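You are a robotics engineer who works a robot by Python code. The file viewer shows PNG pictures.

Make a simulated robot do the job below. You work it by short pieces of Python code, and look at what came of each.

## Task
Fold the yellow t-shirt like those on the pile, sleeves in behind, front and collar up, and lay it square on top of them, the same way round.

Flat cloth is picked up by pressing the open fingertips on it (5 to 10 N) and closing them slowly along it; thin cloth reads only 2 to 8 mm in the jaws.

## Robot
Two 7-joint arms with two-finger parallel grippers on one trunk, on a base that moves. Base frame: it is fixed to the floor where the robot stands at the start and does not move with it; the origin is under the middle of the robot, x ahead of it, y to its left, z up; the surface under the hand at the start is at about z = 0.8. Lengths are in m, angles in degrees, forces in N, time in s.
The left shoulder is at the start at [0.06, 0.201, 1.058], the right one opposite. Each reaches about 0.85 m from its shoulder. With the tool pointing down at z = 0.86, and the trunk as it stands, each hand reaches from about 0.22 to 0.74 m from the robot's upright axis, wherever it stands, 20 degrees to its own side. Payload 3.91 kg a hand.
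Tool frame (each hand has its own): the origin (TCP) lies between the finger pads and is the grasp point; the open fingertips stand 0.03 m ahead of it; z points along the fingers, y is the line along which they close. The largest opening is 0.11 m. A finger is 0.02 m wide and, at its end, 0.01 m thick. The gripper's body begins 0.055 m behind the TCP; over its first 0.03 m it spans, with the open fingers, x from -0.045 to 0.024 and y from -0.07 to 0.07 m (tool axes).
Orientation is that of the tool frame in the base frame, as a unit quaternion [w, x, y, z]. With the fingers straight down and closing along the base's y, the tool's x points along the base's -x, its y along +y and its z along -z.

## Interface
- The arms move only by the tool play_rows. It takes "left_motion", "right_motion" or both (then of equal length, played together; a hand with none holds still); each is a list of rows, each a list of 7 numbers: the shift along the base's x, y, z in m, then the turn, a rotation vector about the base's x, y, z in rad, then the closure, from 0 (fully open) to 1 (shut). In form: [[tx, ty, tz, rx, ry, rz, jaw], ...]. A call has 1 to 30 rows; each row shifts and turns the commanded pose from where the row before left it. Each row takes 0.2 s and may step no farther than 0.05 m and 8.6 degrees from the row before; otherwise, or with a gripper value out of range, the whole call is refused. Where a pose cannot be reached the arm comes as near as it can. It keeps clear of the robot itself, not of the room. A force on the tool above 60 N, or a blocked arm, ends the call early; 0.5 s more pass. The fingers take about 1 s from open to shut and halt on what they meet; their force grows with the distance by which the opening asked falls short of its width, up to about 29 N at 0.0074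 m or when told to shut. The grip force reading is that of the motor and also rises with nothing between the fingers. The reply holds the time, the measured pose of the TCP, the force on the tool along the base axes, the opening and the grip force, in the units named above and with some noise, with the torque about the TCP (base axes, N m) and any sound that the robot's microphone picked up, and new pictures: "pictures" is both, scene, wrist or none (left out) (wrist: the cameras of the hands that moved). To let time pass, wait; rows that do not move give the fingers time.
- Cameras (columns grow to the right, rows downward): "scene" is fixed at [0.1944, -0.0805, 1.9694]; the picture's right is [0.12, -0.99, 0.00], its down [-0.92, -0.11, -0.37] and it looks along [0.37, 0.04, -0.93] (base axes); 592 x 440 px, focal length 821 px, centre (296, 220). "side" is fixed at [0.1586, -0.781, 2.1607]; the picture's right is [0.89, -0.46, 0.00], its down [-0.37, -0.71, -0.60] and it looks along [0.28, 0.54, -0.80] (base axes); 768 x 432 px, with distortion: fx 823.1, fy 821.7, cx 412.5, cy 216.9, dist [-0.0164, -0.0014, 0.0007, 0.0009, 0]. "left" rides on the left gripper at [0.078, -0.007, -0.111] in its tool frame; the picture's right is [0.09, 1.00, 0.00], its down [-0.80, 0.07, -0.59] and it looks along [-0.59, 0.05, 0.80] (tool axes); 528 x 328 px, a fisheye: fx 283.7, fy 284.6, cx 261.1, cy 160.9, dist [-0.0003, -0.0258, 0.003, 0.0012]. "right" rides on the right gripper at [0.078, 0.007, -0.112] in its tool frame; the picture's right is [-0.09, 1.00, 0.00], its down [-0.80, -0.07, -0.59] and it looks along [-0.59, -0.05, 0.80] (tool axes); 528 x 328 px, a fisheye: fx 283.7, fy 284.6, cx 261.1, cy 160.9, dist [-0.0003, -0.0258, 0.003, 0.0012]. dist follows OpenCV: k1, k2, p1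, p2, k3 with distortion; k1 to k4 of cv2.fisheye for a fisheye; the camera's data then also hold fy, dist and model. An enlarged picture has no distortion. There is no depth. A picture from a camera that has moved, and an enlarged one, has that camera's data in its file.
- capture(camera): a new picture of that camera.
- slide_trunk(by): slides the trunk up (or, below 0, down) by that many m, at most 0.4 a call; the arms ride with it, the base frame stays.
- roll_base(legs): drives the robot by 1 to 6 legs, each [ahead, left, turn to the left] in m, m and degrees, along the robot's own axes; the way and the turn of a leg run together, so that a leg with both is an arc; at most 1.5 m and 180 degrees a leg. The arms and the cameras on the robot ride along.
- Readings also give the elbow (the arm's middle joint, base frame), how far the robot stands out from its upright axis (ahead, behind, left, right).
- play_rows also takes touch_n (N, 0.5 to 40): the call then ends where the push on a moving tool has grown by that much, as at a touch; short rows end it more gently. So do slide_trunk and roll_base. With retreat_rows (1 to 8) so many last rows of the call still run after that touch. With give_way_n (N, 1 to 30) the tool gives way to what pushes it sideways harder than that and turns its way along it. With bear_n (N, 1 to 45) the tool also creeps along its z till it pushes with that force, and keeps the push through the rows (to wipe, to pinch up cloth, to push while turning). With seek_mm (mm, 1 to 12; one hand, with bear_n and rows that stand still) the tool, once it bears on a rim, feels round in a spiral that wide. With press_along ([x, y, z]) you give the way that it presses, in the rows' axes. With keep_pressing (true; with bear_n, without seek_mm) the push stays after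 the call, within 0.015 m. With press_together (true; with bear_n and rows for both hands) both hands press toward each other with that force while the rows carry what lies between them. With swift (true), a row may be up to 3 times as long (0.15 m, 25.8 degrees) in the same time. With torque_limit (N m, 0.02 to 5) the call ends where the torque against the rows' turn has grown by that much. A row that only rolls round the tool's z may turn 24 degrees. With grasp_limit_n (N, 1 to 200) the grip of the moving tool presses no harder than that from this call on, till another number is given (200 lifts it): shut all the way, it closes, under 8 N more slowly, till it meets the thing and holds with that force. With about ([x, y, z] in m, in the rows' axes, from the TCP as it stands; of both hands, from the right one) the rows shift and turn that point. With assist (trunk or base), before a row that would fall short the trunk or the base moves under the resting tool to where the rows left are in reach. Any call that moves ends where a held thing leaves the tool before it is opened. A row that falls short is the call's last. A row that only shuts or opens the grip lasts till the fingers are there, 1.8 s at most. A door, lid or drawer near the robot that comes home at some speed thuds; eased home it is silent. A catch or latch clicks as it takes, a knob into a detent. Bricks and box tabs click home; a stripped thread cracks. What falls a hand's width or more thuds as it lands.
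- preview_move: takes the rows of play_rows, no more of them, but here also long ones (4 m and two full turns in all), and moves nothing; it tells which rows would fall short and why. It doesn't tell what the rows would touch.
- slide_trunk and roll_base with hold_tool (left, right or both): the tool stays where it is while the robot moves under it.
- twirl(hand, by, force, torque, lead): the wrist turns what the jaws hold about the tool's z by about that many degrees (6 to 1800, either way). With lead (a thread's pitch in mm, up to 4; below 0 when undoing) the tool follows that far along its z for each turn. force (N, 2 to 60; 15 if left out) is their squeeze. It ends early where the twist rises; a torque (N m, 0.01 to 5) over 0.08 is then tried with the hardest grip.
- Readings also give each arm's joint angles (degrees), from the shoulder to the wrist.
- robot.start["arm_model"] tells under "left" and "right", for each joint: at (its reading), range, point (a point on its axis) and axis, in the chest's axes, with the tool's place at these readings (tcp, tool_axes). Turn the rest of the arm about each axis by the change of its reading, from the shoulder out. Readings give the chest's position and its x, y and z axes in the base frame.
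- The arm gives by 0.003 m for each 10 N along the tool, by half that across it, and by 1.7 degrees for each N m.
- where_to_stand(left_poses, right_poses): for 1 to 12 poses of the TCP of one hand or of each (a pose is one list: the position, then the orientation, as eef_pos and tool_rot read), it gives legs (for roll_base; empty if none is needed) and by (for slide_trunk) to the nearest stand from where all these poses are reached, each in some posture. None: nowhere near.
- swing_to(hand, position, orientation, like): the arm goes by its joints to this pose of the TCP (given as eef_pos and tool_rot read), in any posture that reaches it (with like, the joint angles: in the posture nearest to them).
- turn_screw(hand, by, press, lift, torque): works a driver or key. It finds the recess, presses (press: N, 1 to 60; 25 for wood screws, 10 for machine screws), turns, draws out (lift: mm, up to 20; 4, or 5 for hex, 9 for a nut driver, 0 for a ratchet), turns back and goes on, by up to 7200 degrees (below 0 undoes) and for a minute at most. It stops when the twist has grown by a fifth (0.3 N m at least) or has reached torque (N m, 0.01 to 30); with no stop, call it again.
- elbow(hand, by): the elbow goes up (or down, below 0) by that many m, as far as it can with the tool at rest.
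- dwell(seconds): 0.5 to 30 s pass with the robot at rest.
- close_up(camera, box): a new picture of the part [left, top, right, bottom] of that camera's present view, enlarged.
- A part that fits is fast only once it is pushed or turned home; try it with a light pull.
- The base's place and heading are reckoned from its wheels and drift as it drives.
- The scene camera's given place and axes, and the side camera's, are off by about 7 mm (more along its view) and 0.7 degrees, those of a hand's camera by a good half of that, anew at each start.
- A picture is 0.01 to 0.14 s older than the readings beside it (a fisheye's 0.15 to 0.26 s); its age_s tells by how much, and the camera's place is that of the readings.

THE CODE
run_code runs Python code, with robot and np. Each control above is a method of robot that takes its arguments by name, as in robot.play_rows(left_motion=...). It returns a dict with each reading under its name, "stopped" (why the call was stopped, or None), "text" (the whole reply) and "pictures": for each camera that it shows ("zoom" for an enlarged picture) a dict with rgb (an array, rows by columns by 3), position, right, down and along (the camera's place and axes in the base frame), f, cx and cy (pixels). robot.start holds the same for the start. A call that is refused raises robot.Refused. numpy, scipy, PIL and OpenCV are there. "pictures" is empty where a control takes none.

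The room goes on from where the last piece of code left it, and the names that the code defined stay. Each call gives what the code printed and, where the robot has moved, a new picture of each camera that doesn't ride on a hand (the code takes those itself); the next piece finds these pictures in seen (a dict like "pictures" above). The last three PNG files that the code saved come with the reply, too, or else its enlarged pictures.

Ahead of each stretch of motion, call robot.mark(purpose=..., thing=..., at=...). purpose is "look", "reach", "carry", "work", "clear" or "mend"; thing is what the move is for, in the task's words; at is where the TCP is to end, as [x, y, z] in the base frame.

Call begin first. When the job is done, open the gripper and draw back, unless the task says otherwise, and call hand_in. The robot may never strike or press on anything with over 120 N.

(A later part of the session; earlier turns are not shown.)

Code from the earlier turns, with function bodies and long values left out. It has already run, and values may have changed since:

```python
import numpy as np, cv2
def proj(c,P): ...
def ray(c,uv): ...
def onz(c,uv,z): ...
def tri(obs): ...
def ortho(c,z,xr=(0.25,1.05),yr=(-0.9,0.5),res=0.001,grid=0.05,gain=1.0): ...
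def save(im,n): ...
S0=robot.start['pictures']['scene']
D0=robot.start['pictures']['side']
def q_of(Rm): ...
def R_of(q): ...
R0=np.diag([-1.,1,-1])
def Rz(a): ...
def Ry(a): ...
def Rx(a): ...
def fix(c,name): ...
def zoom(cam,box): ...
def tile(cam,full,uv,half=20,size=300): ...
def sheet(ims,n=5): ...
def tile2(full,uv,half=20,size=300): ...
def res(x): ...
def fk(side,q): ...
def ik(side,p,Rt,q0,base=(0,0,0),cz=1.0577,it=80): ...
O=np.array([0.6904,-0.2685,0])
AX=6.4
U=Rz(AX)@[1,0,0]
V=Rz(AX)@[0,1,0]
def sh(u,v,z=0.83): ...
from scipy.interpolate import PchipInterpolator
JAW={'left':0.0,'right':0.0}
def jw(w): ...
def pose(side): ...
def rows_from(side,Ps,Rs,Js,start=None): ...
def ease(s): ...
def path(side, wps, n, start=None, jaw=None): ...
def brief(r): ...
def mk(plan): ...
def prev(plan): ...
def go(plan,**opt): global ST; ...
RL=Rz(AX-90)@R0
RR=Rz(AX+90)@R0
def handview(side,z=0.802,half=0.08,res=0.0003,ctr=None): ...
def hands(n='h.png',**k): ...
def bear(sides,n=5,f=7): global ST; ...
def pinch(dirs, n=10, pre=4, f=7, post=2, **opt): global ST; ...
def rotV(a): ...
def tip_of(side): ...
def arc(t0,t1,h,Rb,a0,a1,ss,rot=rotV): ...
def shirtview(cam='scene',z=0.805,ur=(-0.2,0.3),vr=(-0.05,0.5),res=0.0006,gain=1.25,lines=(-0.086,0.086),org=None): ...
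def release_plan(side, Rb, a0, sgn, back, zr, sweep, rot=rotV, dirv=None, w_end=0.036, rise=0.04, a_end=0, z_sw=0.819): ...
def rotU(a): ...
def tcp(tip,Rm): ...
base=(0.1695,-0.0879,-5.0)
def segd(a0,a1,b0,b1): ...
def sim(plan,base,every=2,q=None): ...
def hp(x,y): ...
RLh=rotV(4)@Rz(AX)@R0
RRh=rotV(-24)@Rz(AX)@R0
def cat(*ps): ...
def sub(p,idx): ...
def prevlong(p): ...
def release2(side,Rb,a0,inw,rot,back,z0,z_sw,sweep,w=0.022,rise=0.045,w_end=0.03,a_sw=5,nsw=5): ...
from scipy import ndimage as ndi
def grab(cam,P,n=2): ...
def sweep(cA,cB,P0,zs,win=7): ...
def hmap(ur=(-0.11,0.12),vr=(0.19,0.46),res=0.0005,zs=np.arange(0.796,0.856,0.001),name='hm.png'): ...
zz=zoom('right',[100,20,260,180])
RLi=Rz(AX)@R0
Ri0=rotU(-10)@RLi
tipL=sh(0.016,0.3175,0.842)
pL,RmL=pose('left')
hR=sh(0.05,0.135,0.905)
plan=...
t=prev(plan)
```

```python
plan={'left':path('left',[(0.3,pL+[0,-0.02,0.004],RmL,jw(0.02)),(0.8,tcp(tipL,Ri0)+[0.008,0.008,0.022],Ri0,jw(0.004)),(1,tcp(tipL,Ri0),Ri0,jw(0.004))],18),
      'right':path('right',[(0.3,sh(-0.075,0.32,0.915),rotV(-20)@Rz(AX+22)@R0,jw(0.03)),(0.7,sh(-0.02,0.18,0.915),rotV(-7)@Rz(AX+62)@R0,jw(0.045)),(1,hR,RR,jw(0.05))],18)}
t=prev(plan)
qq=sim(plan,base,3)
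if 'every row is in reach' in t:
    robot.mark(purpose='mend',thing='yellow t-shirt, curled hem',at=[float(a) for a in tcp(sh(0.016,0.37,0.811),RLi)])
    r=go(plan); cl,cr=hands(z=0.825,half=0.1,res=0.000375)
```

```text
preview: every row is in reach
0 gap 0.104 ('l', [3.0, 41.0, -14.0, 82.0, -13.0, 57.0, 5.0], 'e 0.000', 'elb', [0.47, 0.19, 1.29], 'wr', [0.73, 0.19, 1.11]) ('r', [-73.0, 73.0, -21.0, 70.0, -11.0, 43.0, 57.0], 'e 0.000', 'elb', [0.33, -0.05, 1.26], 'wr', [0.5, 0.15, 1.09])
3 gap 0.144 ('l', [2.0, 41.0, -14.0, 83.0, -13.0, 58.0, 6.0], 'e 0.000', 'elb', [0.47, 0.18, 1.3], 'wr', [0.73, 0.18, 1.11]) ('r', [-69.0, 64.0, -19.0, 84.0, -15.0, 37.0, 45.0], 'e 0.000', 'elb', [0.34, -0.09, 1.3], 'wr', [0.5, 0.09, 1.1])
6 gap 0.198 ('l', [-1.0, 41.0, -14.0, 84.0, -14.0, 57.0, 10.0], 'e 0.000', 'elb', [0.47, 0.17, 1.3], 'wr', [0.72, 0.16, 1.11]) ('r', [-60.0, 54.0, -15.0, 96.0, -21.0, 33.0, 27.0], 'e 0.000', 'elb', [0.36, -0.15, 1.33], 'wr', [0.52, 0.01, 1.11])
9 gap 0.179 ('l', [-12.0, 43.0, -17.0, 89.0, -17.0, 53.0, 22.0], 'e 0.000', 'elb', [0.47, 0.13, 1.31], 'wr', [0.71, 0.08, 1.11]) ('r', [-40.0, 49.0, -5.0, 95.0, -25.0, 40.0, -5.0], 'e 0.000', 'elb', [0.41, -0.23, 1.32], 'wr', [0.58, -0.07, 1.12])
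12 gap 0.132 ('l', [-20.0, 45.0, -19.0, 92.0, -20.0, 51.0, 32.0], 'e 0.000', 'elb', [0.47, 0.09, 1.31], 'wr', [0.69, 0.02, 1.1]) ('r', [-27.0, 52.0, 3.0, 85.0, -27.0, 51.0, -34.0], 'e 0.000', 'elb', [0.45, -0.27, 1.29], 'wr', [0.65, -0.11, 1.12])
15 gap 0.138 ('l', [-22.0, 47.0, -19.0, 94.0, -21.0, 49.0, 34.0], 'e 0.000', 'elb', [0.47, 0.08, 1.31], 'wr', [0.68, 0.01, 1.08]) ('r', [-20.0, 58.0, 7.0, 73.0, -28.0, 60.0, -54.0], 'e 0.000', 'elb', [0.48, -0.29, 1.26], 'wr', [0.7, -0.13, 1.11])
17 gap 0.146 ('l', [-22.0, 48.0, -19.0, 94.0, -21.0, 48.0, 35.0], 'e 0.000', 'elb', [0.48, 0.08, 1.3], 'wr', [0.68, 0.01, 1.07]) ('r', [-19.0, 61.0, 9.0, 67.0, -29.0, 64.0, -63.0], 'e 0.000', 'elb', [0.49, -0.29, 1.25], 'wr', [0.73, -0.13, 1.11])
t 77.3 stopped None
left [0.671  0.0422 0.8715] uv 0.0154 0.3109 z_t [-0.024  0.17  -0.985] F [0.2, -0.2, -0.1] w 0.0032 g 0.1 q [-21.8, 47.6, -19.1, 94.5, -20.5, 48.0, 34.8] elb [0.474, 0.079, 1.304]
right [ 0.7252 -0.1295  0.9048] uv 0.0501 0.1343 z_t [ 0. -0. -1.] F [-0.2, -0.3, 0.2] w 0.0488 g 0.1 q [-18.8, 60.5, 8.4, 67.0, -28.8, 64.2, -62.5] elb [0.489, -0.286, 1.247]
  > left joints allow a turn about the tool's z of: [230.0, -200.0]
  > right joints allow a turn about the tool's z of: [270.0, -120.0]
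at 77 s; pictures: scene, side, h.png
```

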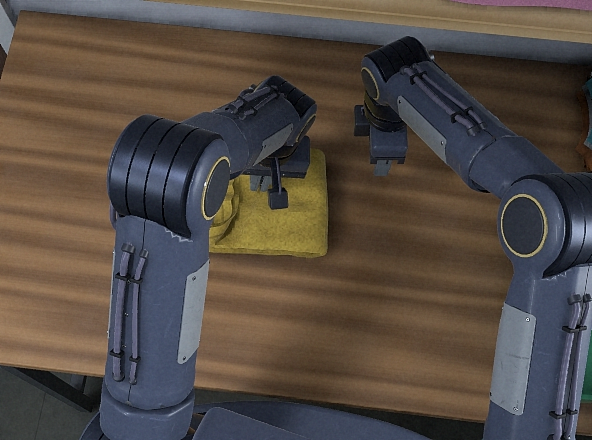

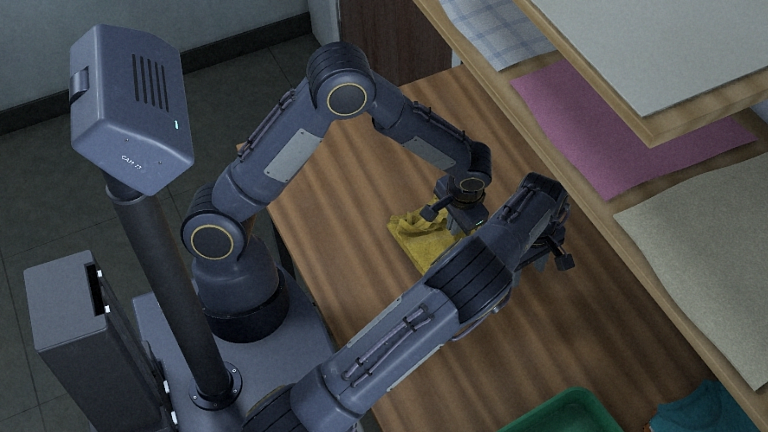

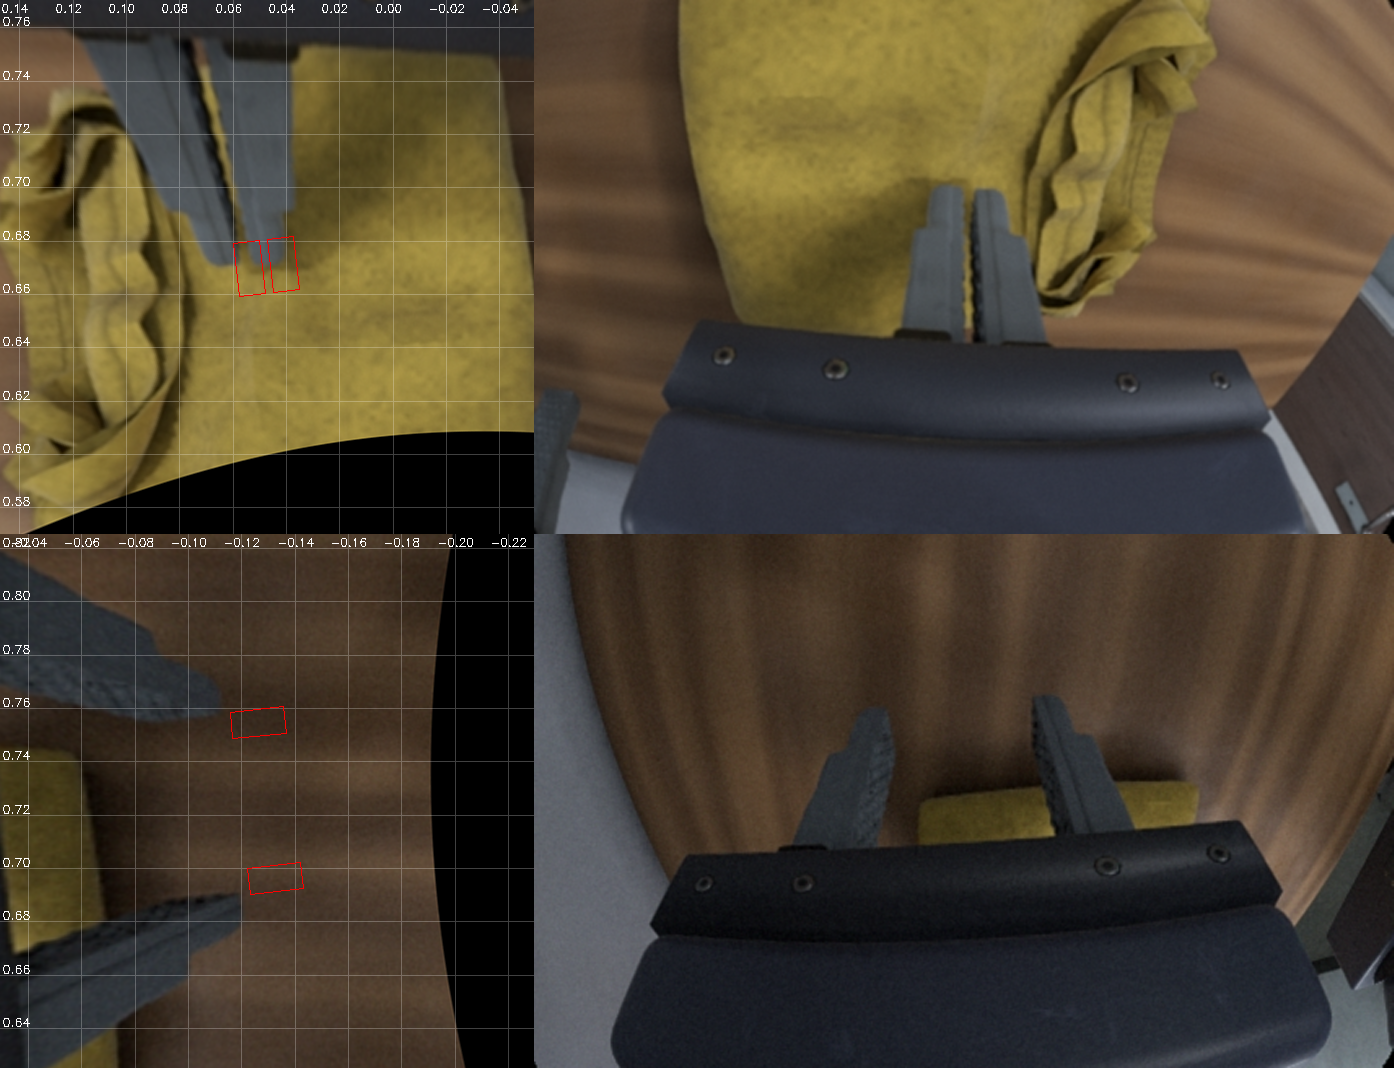

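```python
tip=sh(0.016,0.320,0.816)
r=go({'left':path('left',[(1,tcp(tip,Ri0),Ri0,JAW['left'])],3)})
def iron_plan(side,Rb,rot,inw,w0,w1,a_of,n=12,pre=3,post=2):
    p,Rm=pose(side); yi=Rm[:,1]*np.sign(Rm[:,1]@inw); Fr=tip_of(side)-yi*(w0/2+0.005)
    Ps=[p]*pre; Rs=[Rm]*pre; Js=[JAW[side]]*pre
    for k in range(1,n+1):
        w=w0+(w1-w0)*k/n; Q=rot(a_of(w))@Rb; yi=Q[:,1]*np.sign(Q[:,1]@inw)
        Ps.append(Fr+yi*(w/2+0.005)-0.03*Q[:,2]); Rs.append(Q); Js.append(jw(w))
    return np.array(Ps+[Ps[-1]]*post),np.array(Rs+[Rs[-1]]*post),Js+[Js[-1]]*post
plan={'left':iron_plan('left',RLi,rotU,V,0.004,0.11,lambda w:-np.degrees(np.interp(w,[0.004,0.03,0.06,0.11],[0.0025,0.003,0.0,-0.002])/(w+0.01)))}
r=go(plan,bear_n=4,press_along=[0,0,-1])
print(tip_of('left'))
cl,cr=hands(z=0.815,half=0.1,res=0.000375)
zz=zoom('side',[370,180,530,305]); save(np.clip(zz['rgb']*1.5,0,255).astype(np.uint8),'z2.png')
```

```text
t 78.4 stopped None
left [0.6721 0.0463 0.8463] uv 0.0169 0.3149 z_t [-0.024  0.17  -0.985] F [0.0, -0.3, -0.1] w 0.0032 g 0.0 q [-20.3, 50.6, -19.3, 94.5, -20.8, 44.5, 34.9] elb [0.486, 0.075, 1.291]
right [ 0.7251 -0.1296  0.9048] uv 0.05 0.1342 z_t [ 0. -0. -1.] F [-0.2, -0.2, 0.1] w 0.0488 g 0.0 q [-18.8, 60.5, 8.4, 67.0, -28.8, 64.2, -62.5] elb [0.488, -0.286, 1.247]
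  > left joints allow a turn about the tool's z of: [230.0, -200.0]
t 82.0 stopped None
left [0.6657 0.1033 0.838 ] uv 0.0169 0.3722 z_t [ 0.011 -0.019 -1.   ] F [0.1, -1.4, 3.4] w 0.11 g 0.1 q [-4.3, 43.5, -13.0, 100.2, -17.2, 35.7, 19.8] elb [0.48, 0.155, 1.294]
right [ 0.7252 -0.1295  0.9048] uv 0.0501 0.1343 z_t [ 0. -0. -1.] F [-0.3, -0.2, 0.1] w 0.0488 g 0.1 q [-18.8, 60.6, 8.4, 67.0, -28.8, 64.2, -62.5] elb [0.489, -0.286, 1.247]
  > left joints allow a turn about the tool's z of: [220.0, -210.0]
[0.66603119 0.10271705 0.80800749]
at 84 s; pictures: scene, side, h.png, z2.png
```

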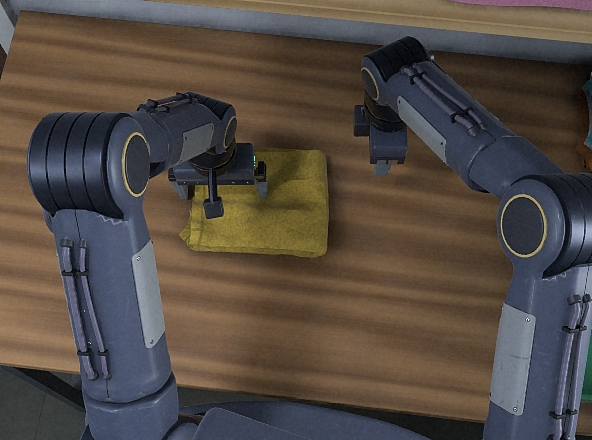

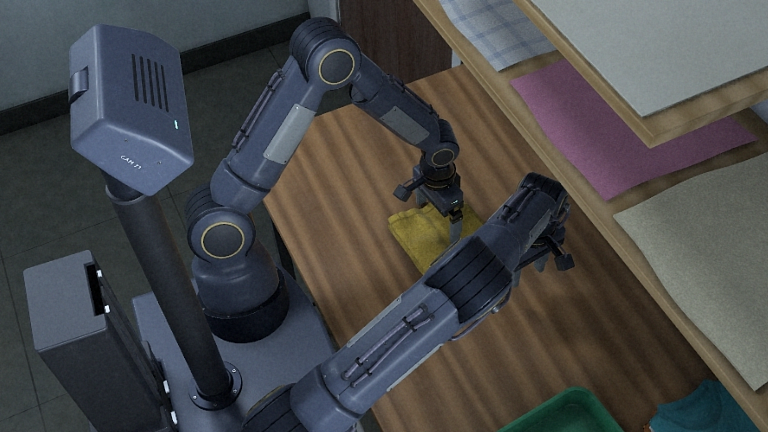

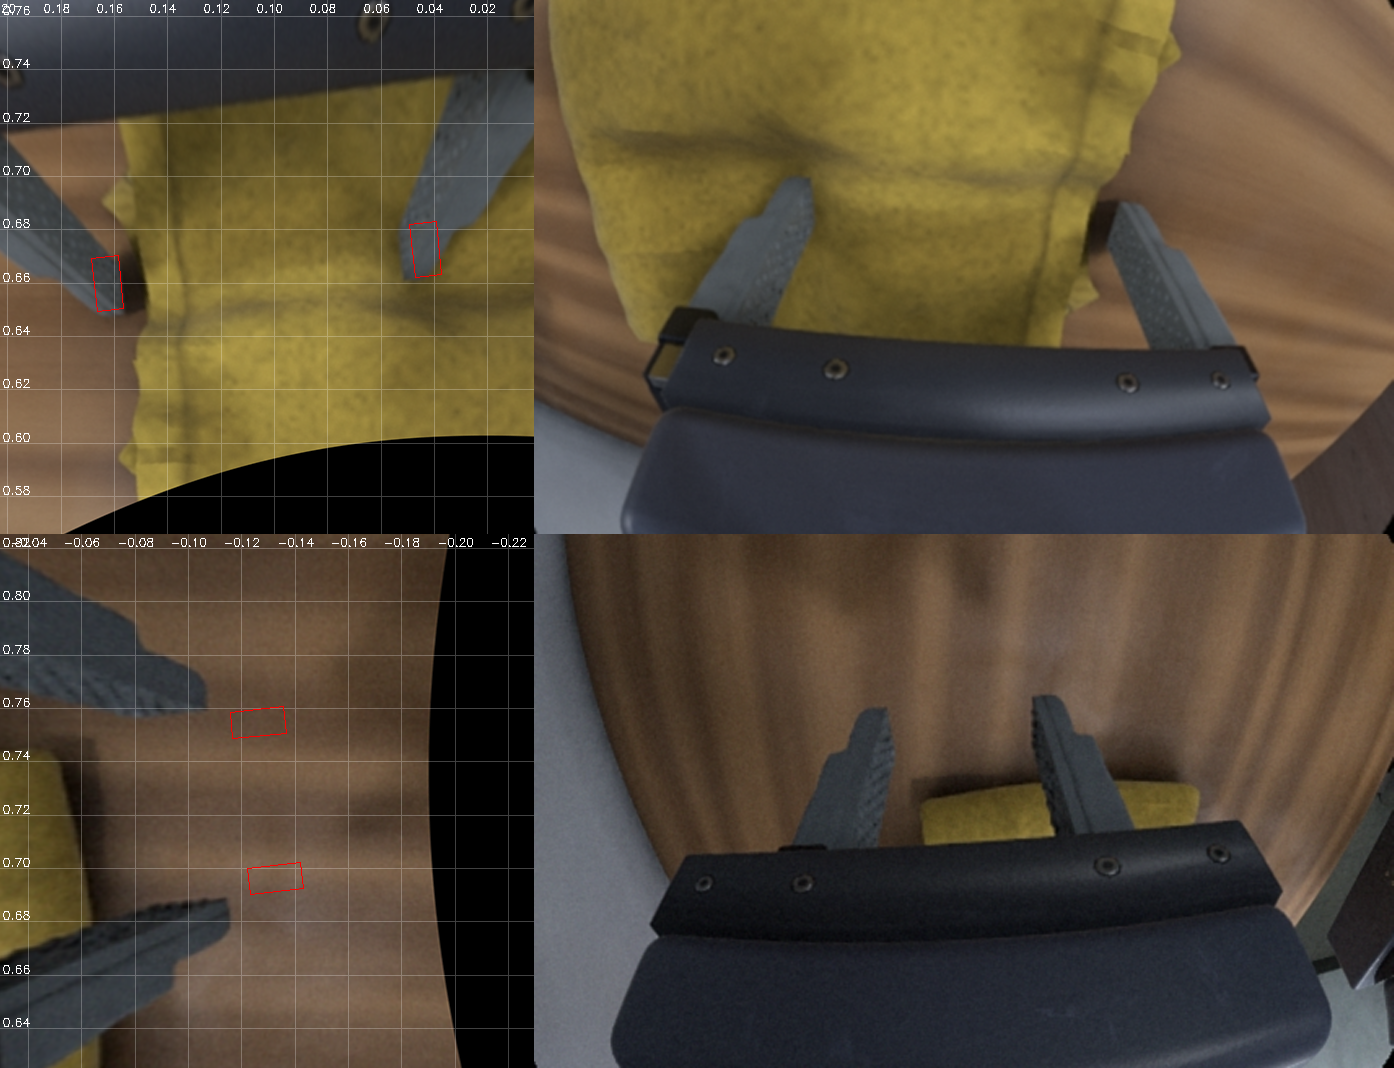

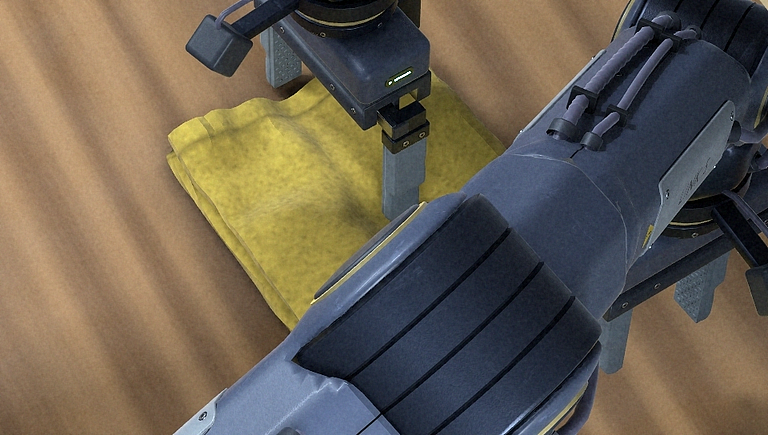

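```python
sa=fix(zoom('scene',[420,0,592,60]),'scene'); sb=fix(zoom('side',[495,55,640,215]),'side')
rows_=[]
for zz in [1.28,1.31,1.34,1.37,1.40]:
    xr=(0.58,0.72); yr=(-0.38,0.0)
    a=ortho(sa,zz,xr,yr,0.0006,grid=0.05,gain=1.4); b=ortho(sb,zz,xr,yr,0.0006,grid=0.05,gain=1.2)
    cv2.putText(a,'z=%.2f'%zz,(60,200),0,0.7,(255,255,255),2); rows_.append(np.hstack([a,b]))
save(np.vstack(rows_),'shelf.png')
def edge(c,zz):
    ys=np.arange(-0.36,-0.05,0.002); xs=np.arange(0.56,0.76,0.0002); X,Y=np.meshgrid(xs,ys,indexing='ij')
    q=proj(c,np.stack([X,Y,np.full_like(X,zz)],-1)).astype(np.float32); im=cv2.remap(c['rgb'],q[...,0],q[...,1],cv2.INTER_LINEAR).astype(float)
    m=ndi.uniform_filter1d(im[...,2]-im[...,1],5,0)>8
    e=np.where(m.any(0),xs[m.argmax(0)],np.nan); return ys,e
for zz in np.arange(1.26,1.46,0.01):
    ys,e1=edge(sa,zz); _,e2=edge(sb,zz); d=(e1-e2); d=d[np.isfinite(d)]
    print(round(zz,2),len(d),round(d.mean(),4),round(d.std()*1000,2),round(np.nanmin(e1),3))
RLf=Ry(-50)@Rz(-90)@R0; RRf=Ry(-50)@Rz(90)@R0
for yy in [0,-0.1,-0.2,-0.3]:
    r=robot.where_to_stand(left_poses=[[0.76,-0.475+yy,0.89]+q_of(RLf)],right_poses=[[0.76,-0.625+yy,0.89]+q_of(RRf)]); print(yy,r['legs'],r['by'])
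r=robot.where_to_stand(left_poses=[[0.76,-0.475,0.89]+q_of(RLf),[0.8,-0.475,0.89]+q_of(Rz(-90)@R0)],right_poses=[[0.76,-0.625,0.89]+q_of(RRf),[0.8,-0.625,0.89]+q_of(Rz(90)@R0)]); print(r['legs'],r['by'])
```

```text
1.26 65 -0.0409 68.97 0.573
1.27 68 -0.0412 75.95 0.568
1.28 71 -0.0421 81.09 0.563
1.29 75 -0.043 84.51 0.56
1.3 77 -0.0405 85.56 0.56
1.31 81 -0.0363 83.95 0.56
1.32 80 -0.0336 79.92 0.56
1.33 79 -0.0331 72.88 0.56
1.34 77 -0.037 65.94 0.56
1.35 76 -0.0394 58.15 0.56
1.36 75 -0.0438 49.22 0.56
1.37 73 -0.0482 38.99 0.56
1.38 73 -0.0521 31.78 0.56
1.39 71 -0.0571 18.78 0.56
1.4 70 -0.0599 7.55 0.56
1.41 69 -0.0616 15.48 0.561
1.42 62 -0.0615 10.06 0.56
1.43 56 -0.0586 10.46 0.56
1.44 56 -0.0535 13.73 0.56
1.45 44 -0.0248 10.11 0.58
0 [[0.0, -0.225, 0.0]] 0.0
-0.1 [[0.0, -0.3, 0.0]] 0.0
-0.2 [[0.075, -0.3, 0.0], [0.0, 0.0, -15.0]] -0.3
-0.3 None None
None None
at 91 s; pictures: scene, side, shelf.png
```

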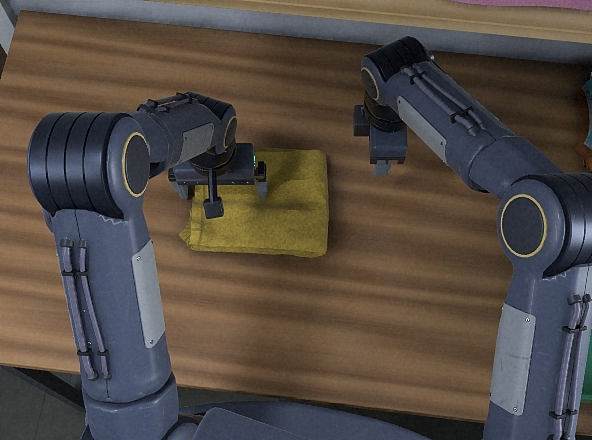

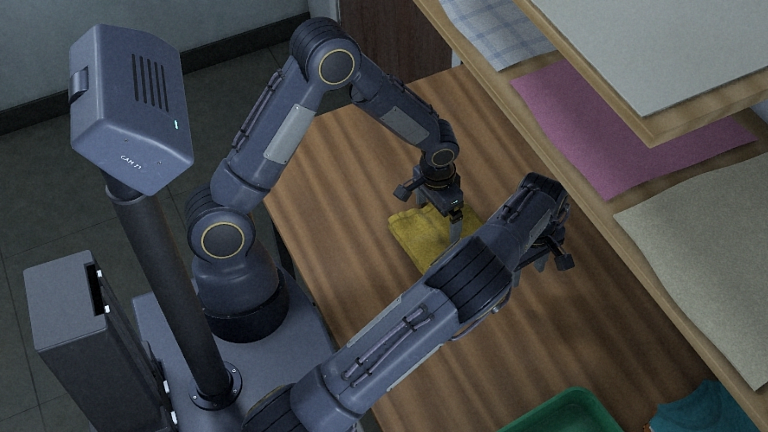

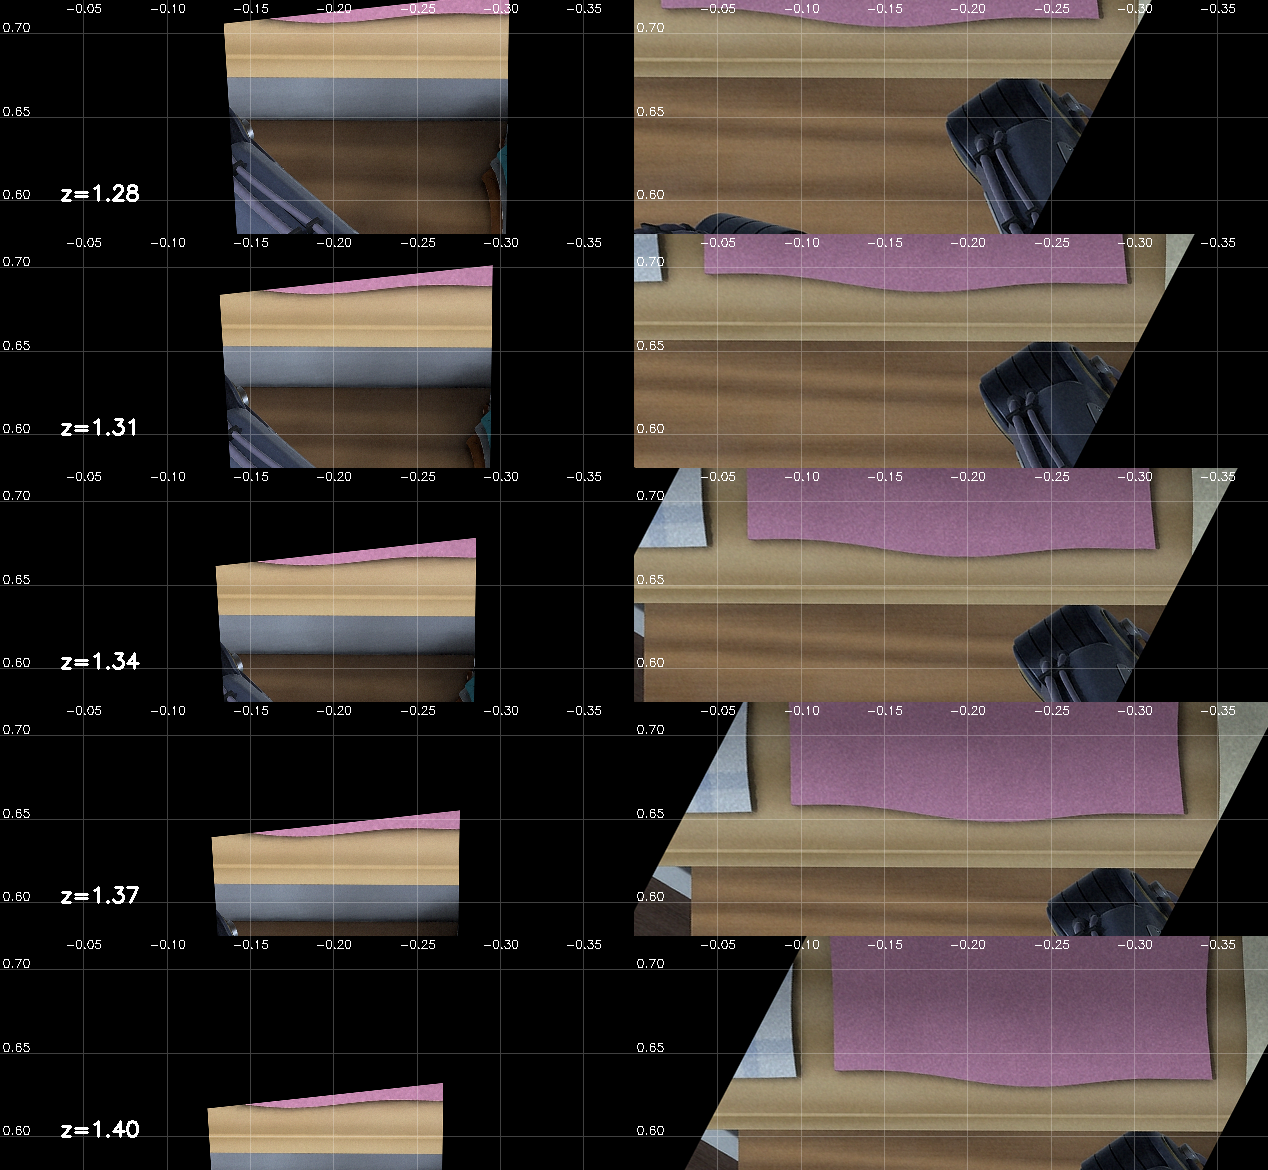

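```python
TB=9; WB=0.045
BL=rotU(3)@RL; BR=rotU(-13)@RR          # splayed a little apart
RLb=rotV(TB)@BL; RRb=rotV(TB)@BR
hL=tcp(sh(0.079,0.388,0.856),RLb); hR=tcp(sh(0.079,0.250,0.858),RRb)
pL,RmL=pose('left'); pR,RmR=pose('right')
plan={'left':path('left',[(0.22,pL+[0.002,0.001,0.042],Rz(-8)@RmL,jw(0.105)),(0.65,pL+(hL-pL)*0.7+[0,0.004,0.024],rotV(5)@Rz(AX-54)@R0,jw(0.06)),(1,hL,RLb,jw(WB))],18),
      'right':path('right',[(0.45,pR+(hR-pR)*0.12,rotV(3)@rotU(-4)@RR,jw(WB)),(1,hR,RRb,jw(WB))],18)}
dn={'left':([hL-[0,0,0.05]],[RLb],[jw(WB)]),'right':([hR-[0,0,0.05]],[RRb],[jw(WB)])}
t=prevlong(cat(plan,dn)); mk(plan)
if 'every row is in reach' in t:
    robot.mark(purpose='reach',thing='yellow t-shirt, far edge of the folded packet',at=[float(a) for a in tcp(sh(0.079,0.388,0.806),RLb)])
    r=go(plan); cl,cr=hands(z=0.812,half=0.08,res=0.0003)
    a=shirtview(lines=(-0.08,0.09),ur=(-0.15,0.15),vr=(0.15,0.5),z=0.815); b=shirtview('side',lines=(-0.08,0.09),ur=(-0.15,0.15),vr=(0.15,0.5),gain=1.5,z=0.815)
    save(np.hstack([a,b]),'s.png')
```

```text
preview: every row is in reach
t 94.9 stopped None
left [0.7297 0.1296 0.8838] uv 0.0834 0.3912 z_t [-0.143 -0.062 -0.988] F [-0.1, 0.3, -0.2] w 0.045 g 0.0 q [13.4, 48.3, 10.8, 75.5, -26.9, 65.8, -69.4] elb [0.499, 0.218, 1.249]
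right [ 0.746  -0.0164  0.8866] uv 0.0834 0.2443 z_t [-0.175  0.202 -0.964] F [-0.3, -0.5, 0.0] w 0.0458 g 0.0 q [-22.0, 79.9, 15.8, 36.2, -18.8, 79.4, -65.9] elb [0.524, -0.224, 1.157]
  > left joints allow a turn about the tool's z of: [120.0, -290.0]
  > right joints allow a turn about the tool's z of: [250.0, -110.0]
at 95 s; pictures: scene, side, h.png, s.png
```

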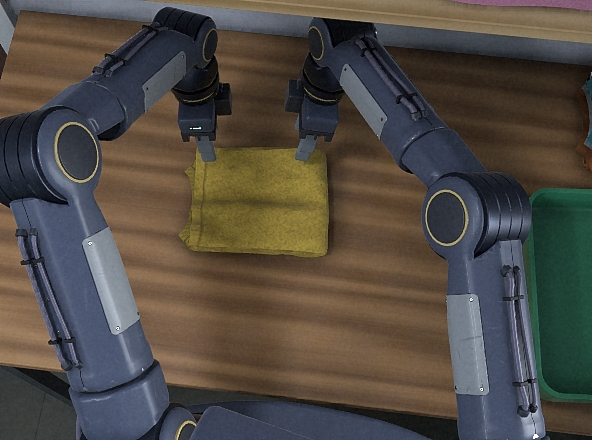

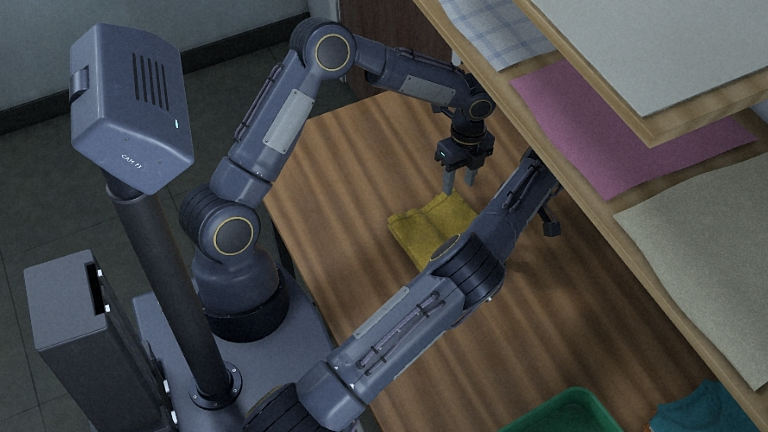

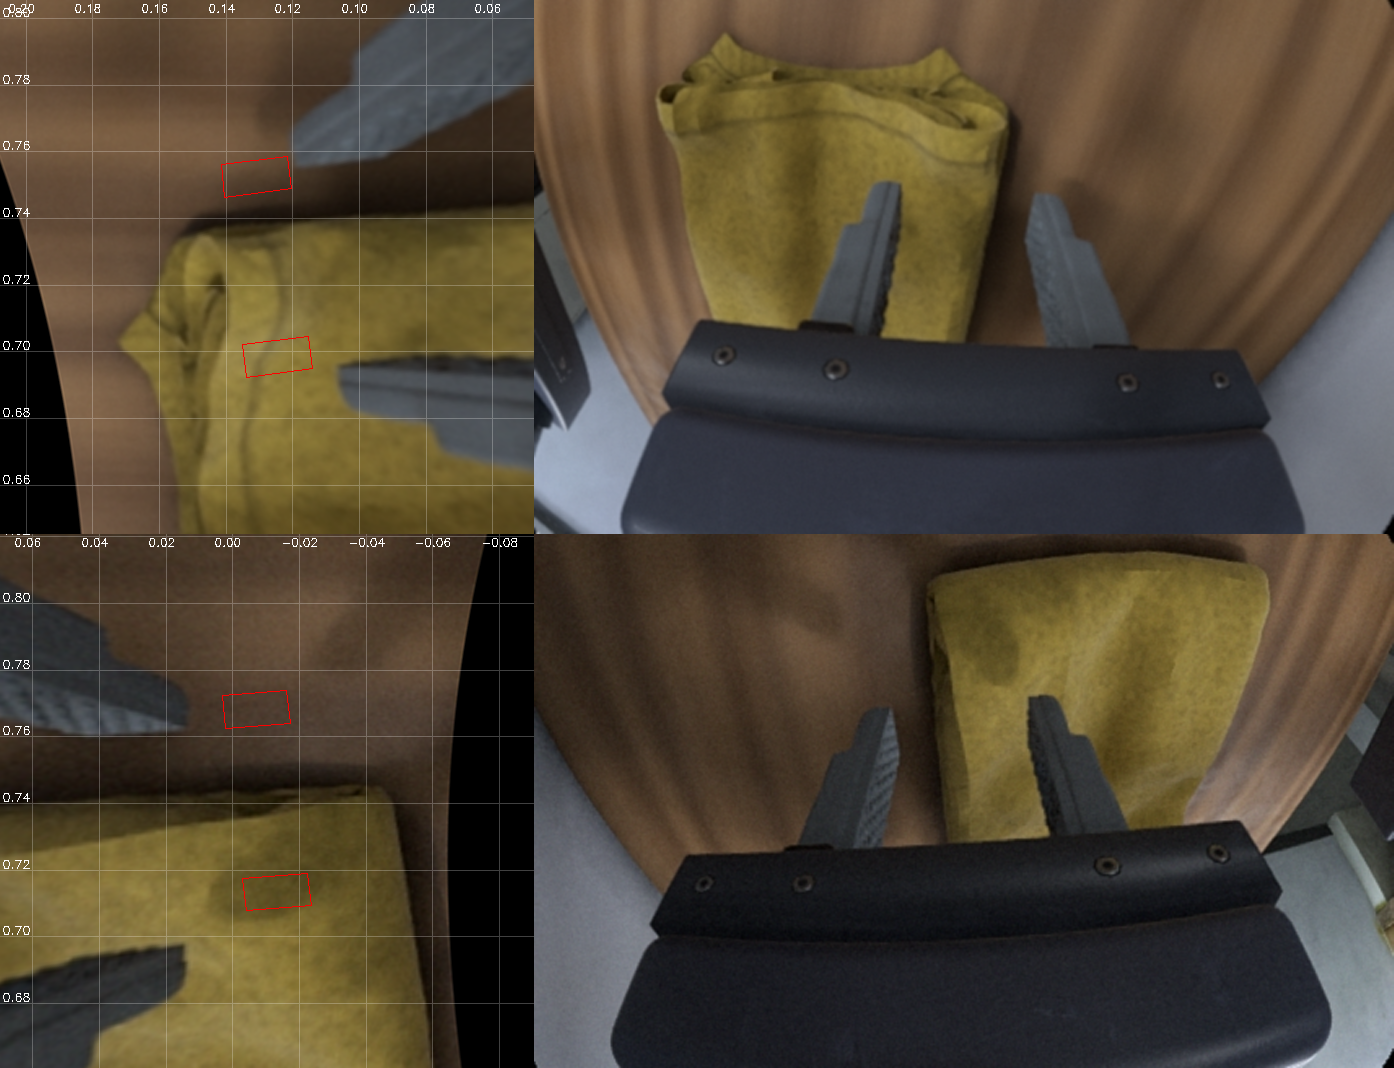

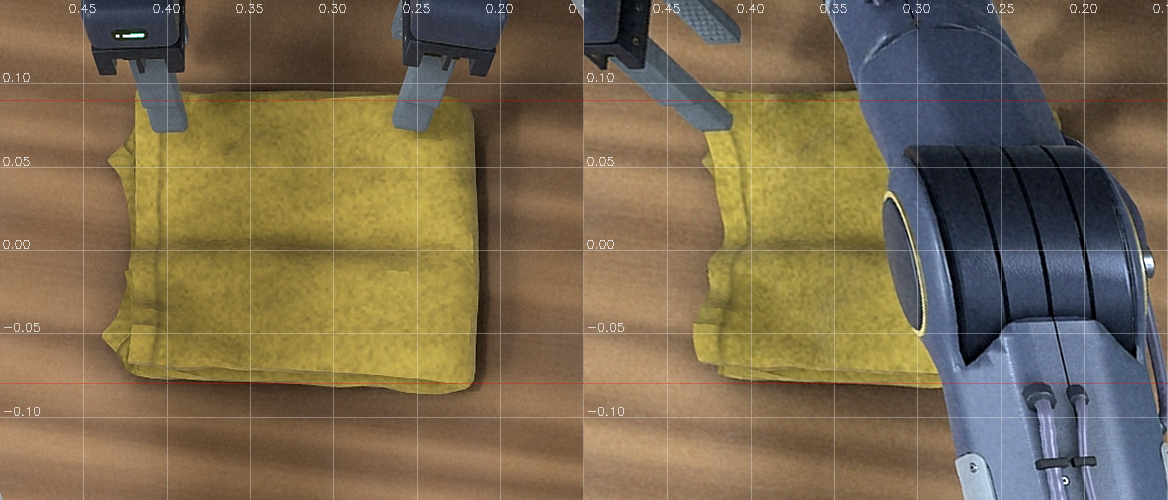

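```python
gL=tcp(sh(0.0735,0.385,0.8085),RLb); gR=tcp(sh(0.067,0.250,0.8105),RRb)
pL,_=pose('left'); pR,_=pose('right')
r=go({'left':path('left',[(0.35,np.r_[gL[:2]+[0.002,0],pL[2]-0.014],RLb,JAW['left']),(1,gL,RLb,JAW['left'])],6),
      'right':path('right',[(0.35,np.r_[gR[:2]+[0.003,0],pR[2]-0.014],RRb,JAW['right']),(1,gR,RRb,JAW['right'])],6)})
cl,cr=hands('h0.png',z=0.808,half=0.06,res=0.000225)
if r['stopped'] is None:
    # the jaws stop at about 14 mm, so the hand follows only that far
    kw={}
    for s in ('left','right'):
        j0=JAW[s]; rw=[[0,0,0,0,0,0,j0]]*4; n=8; j1=jw(0.014)
        for k in range(1,n+1): rw.append([float(a) for a in -U*0.0165/n]+[0,0,0,float(j0+(j1-j0)*k/n)])
        rw+=[[0,0,0,0,0,0,float(j)] for j in (jw(0.009),jw(0.004),1,1,1)]
        kw[s+'_motion']=rw; JAW[s]=1.0
    ST=robot.play_rows(**kw,bear_n=8,press_along=[0,0,-1]); brief(ST)
    print(tip_of('left'),tip_of('right'))
    cl,cr=hands(z=0.808,half=0.06,res=0.000225)
    a=shirtview(lines=(-0.08,0.09),ur=(-0.15,0.15),vr=(0.15,0.5),z=0.815); b=shirtview('side',lines=(-0.08,0.09),ur=(-0.15,0.15),vr=(0.15,0.5),gain=1.5,z=0.815)
    save(np.hstack([a,b]),'s.png')
```

```text
t 96.6 stopped None
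left [0.7247 0.125  0.839 ] uv 0.0779 0.3872 z_t [-0.151 -0.074 -0.986] F [-0.1, 0.0, 0.1] w 0.045 g 0.0 q [14.5, 52.6, 9.9, 76.6, -27.5, 60.7, -69.0] elb [0.514, 0.218, 1.228]
right [ 0.7344 -0.0193  0.84  ] uv 0.0715 0.2427 z_t [-0.18   0.209 -0.961] F [0.0, 0.1, 1.1] w 0.0458 g 0.0 q [-20.0, 81.1, 15.3, 42.5, -19.2, 72.1, -65.9] elb [0.529, -0.232, 1.146]
  > left joints allow a turn about the tool's z of: [120.0, -290.0]
  > right joints allow a turn about the tool's z of: [260.0, -110.0]
t 100.7 stopped None
left [0.7103 0.1223 0.837 ] uv 0.0633 0.3861 z_t [-0.148 -0.077 -0.986] F [1.9, -0.9, 7.7] w 0.0076 g 21.3 q [14.5, 51.1, 9.7, 80.6, -27.8, 58.3, -68.0] elb [0.509, 0.22, 1.235]
right [ 0.7195 -0.0204  0.8381] uv 0.0566 0.2433 z_t [-0.174  0.218 -0.96 ] F [1.3, 1.2, 8.0] w 0.0078 g 16.7 q [-19.4, 78.3, 15.2, 49.4, -19.1, 67.8, -64.3] elb [0.526, -0.241, 1.16]
  > left joints allow a turn about the tool's z of: [120.0, -290.0]
  > right joints allow a turn about the tool's z of: [260.0, -120.0]
[0.70586077 0.12000074 0.80741949] [ 0.71428725 -0.01386651  0.80928784]
at 103 s; pictures: scene, side, h0.png, h.png, s.png
```

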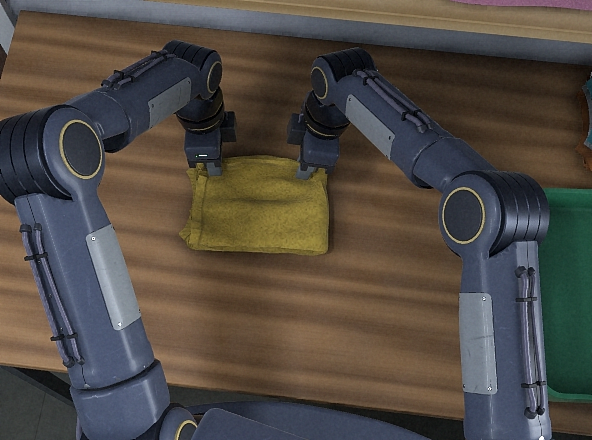

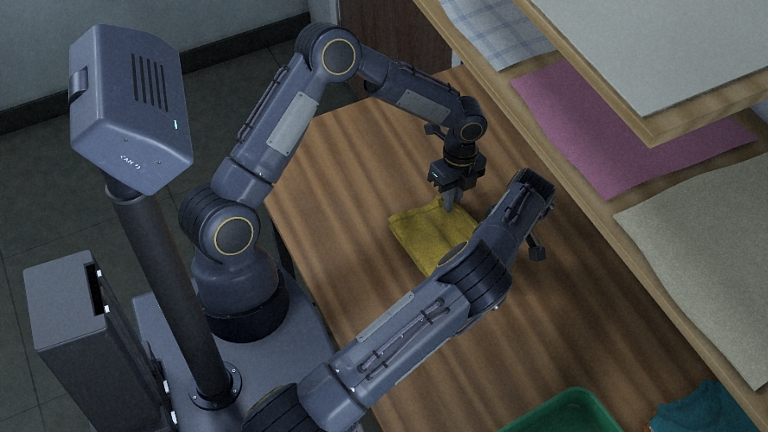

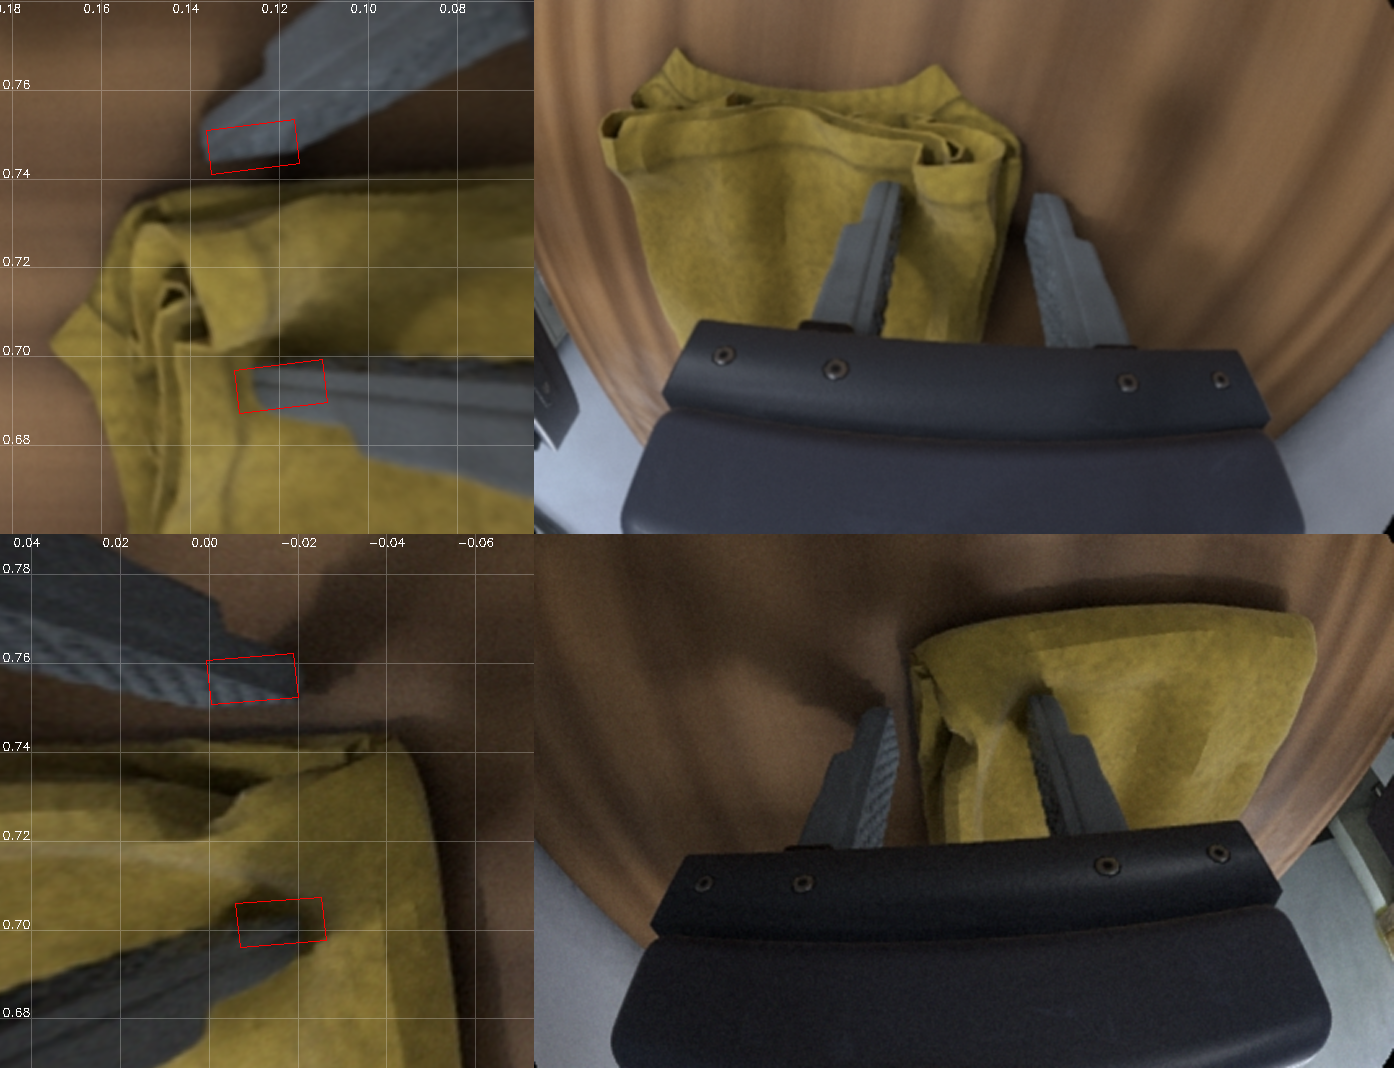

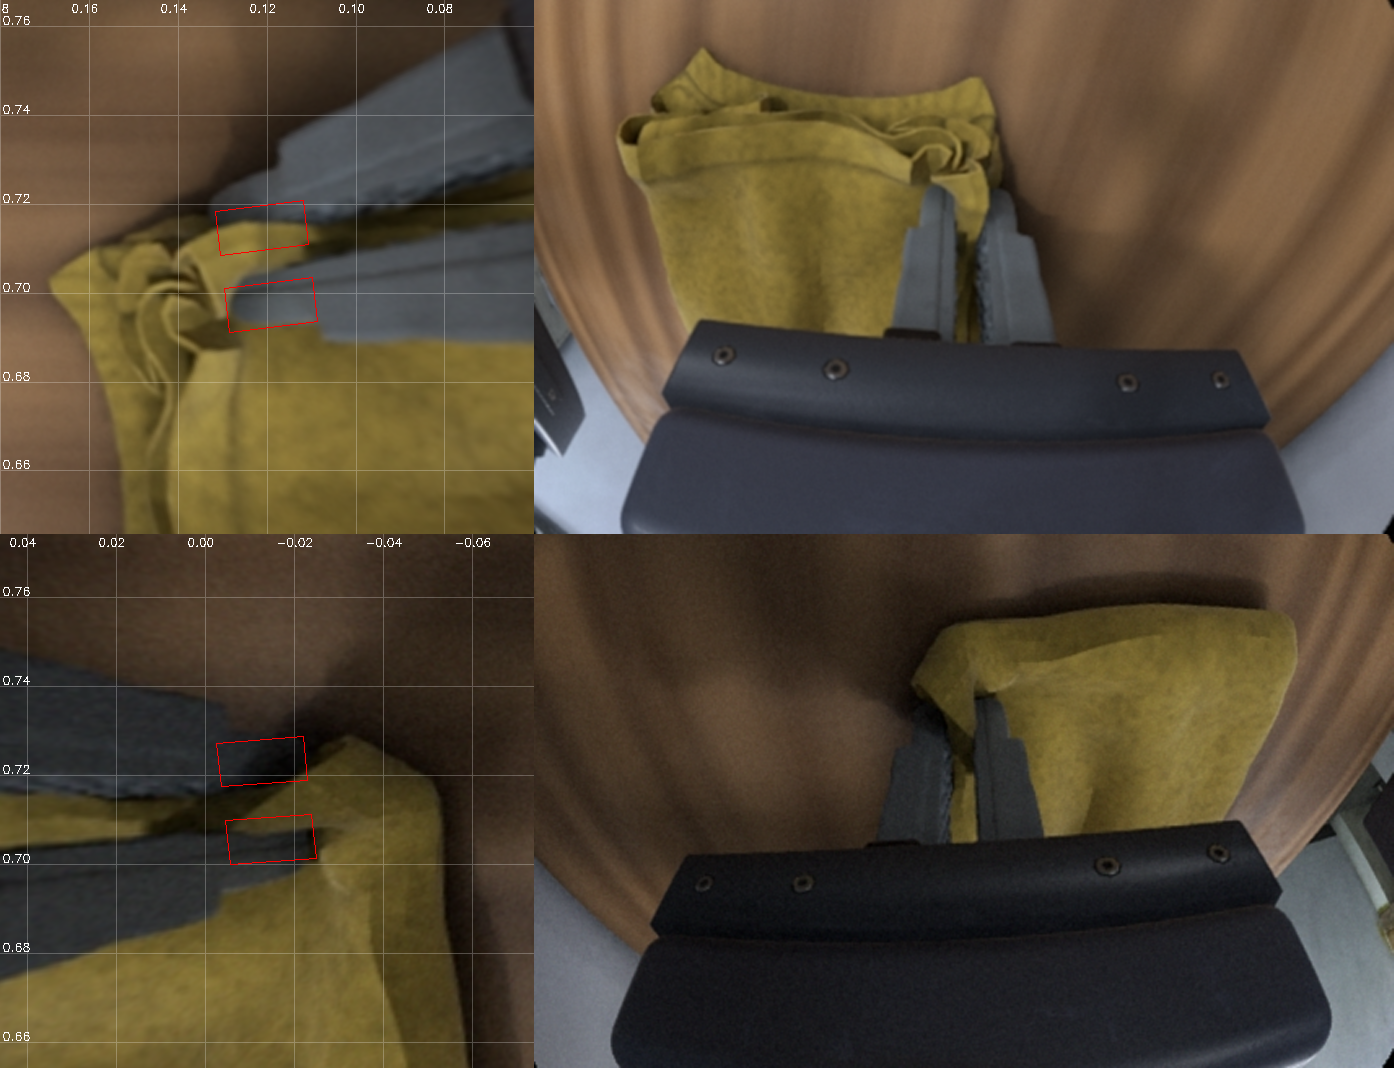

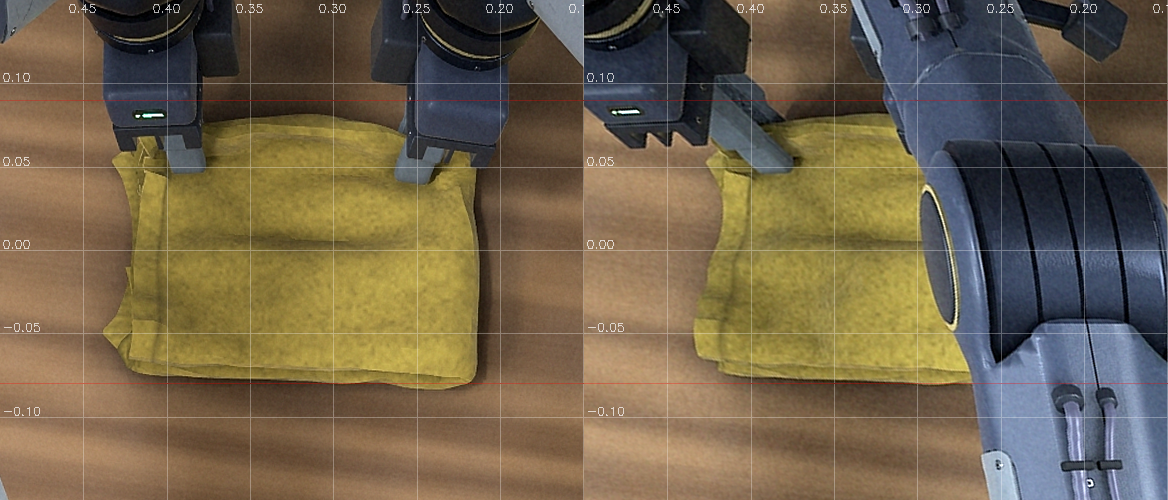

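```python
tL0,tR0=tip_of('left'),tip_of('right')
def both(dp,tilt,yaw=0.0):
    # pose of both hands: shift of the grips' middle, tilt about the edge, turn about z
    mid=(tL0+tR0)/2; out={}
    for s,t0,B in (('left',tL0,BL),('right',tR0,BR)):
        Rm=Rz(yaw)@rotV(tilt)@B; tip=mid+np.array(dp)+Rz(yaw)@(t0-mid); out[s]=(tcp(tip,Rm),Rm)
    return out
def bpath(keys,n,e=True):
    # keys: (t, dp, tilt, yaw), the first is where the hands are now
    ts=[k[0] for k in keys]; A=np.array([np.r_[k[1],k[2],k[3]] for k in keys])
    s=np.arange(1,n+1)/n; s=np.clip(ease(s) if e else s,0,1); X=PchipInterpolator(ts,A)(s)
    ps=[both(x[:3],x[3],x[4]) for x in X]
    return {sd:(np.array([p[sd][0] for p in ps]),np.array([p[sd][1] for p in ps]),[1.0]*n) for sd in ('left','right')}
K1=-U*0.016+[0,0,0.066]
plan=bpath([(0,[0,0,0],TB,0),(0.5,-U*0.004+[0,0,0.034],TB-1,0),(1,K1,4,0)],7)
t=prev(plan)
if 'every row is in reach' in t:
    robot.mark(purpose='carry',thing='yellow t-shirt, folded, turned face up onto the pile',at=[0.77,-0.485,0.89])
    r=go(plan); cl,cr=hands(z=0.81,half=0.14,res=0.000525)
    zz=zoom('side',[370,160,540,305]); save(np.clip(zz['rgb']*1.5,0,255).astype(np.uint8),'z2.png')
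    zz=zoom('scene',[160,110,350,270]); save(np.clip(zz['rgb']*1.3,0,255).astype(np.uint8),'z1.png')
```

```text
preview: every row is in reach
t 106.6 stopped None
left [0.6904 0.1212 0.8995] uv 0.0434 0.3873 z_t [-0.065 -0.06  -0.996] F [-0.6, -0.6, -0.8] w 0.0072 g 20.7 q [12.8, 39.5, 10.5, 89.8, -28.1, 56.8, -66.0] elb [0.464, 0.223, 1.287]
right [ 0.7004 -0.0222  0.9011] uv 0.0374 0.2437 z_t [-0.102  0.21  -0.972] F [0.0, 0.3, -0.2] w 0.0068 g 14.4 q [-21.6, 67.1, 15.1, 60.9, -19.9, 64.6, -60.4] elb [0.502, -0.256, 1.221]
  > left joints allow a turn about the tool's z of: [120.0, -300.0]
  > right joints allow a turn about the tool's z of: [260.0, -120.0]
at 109 s; pictures: scene, side, h.png, z2.png, z1.png
```

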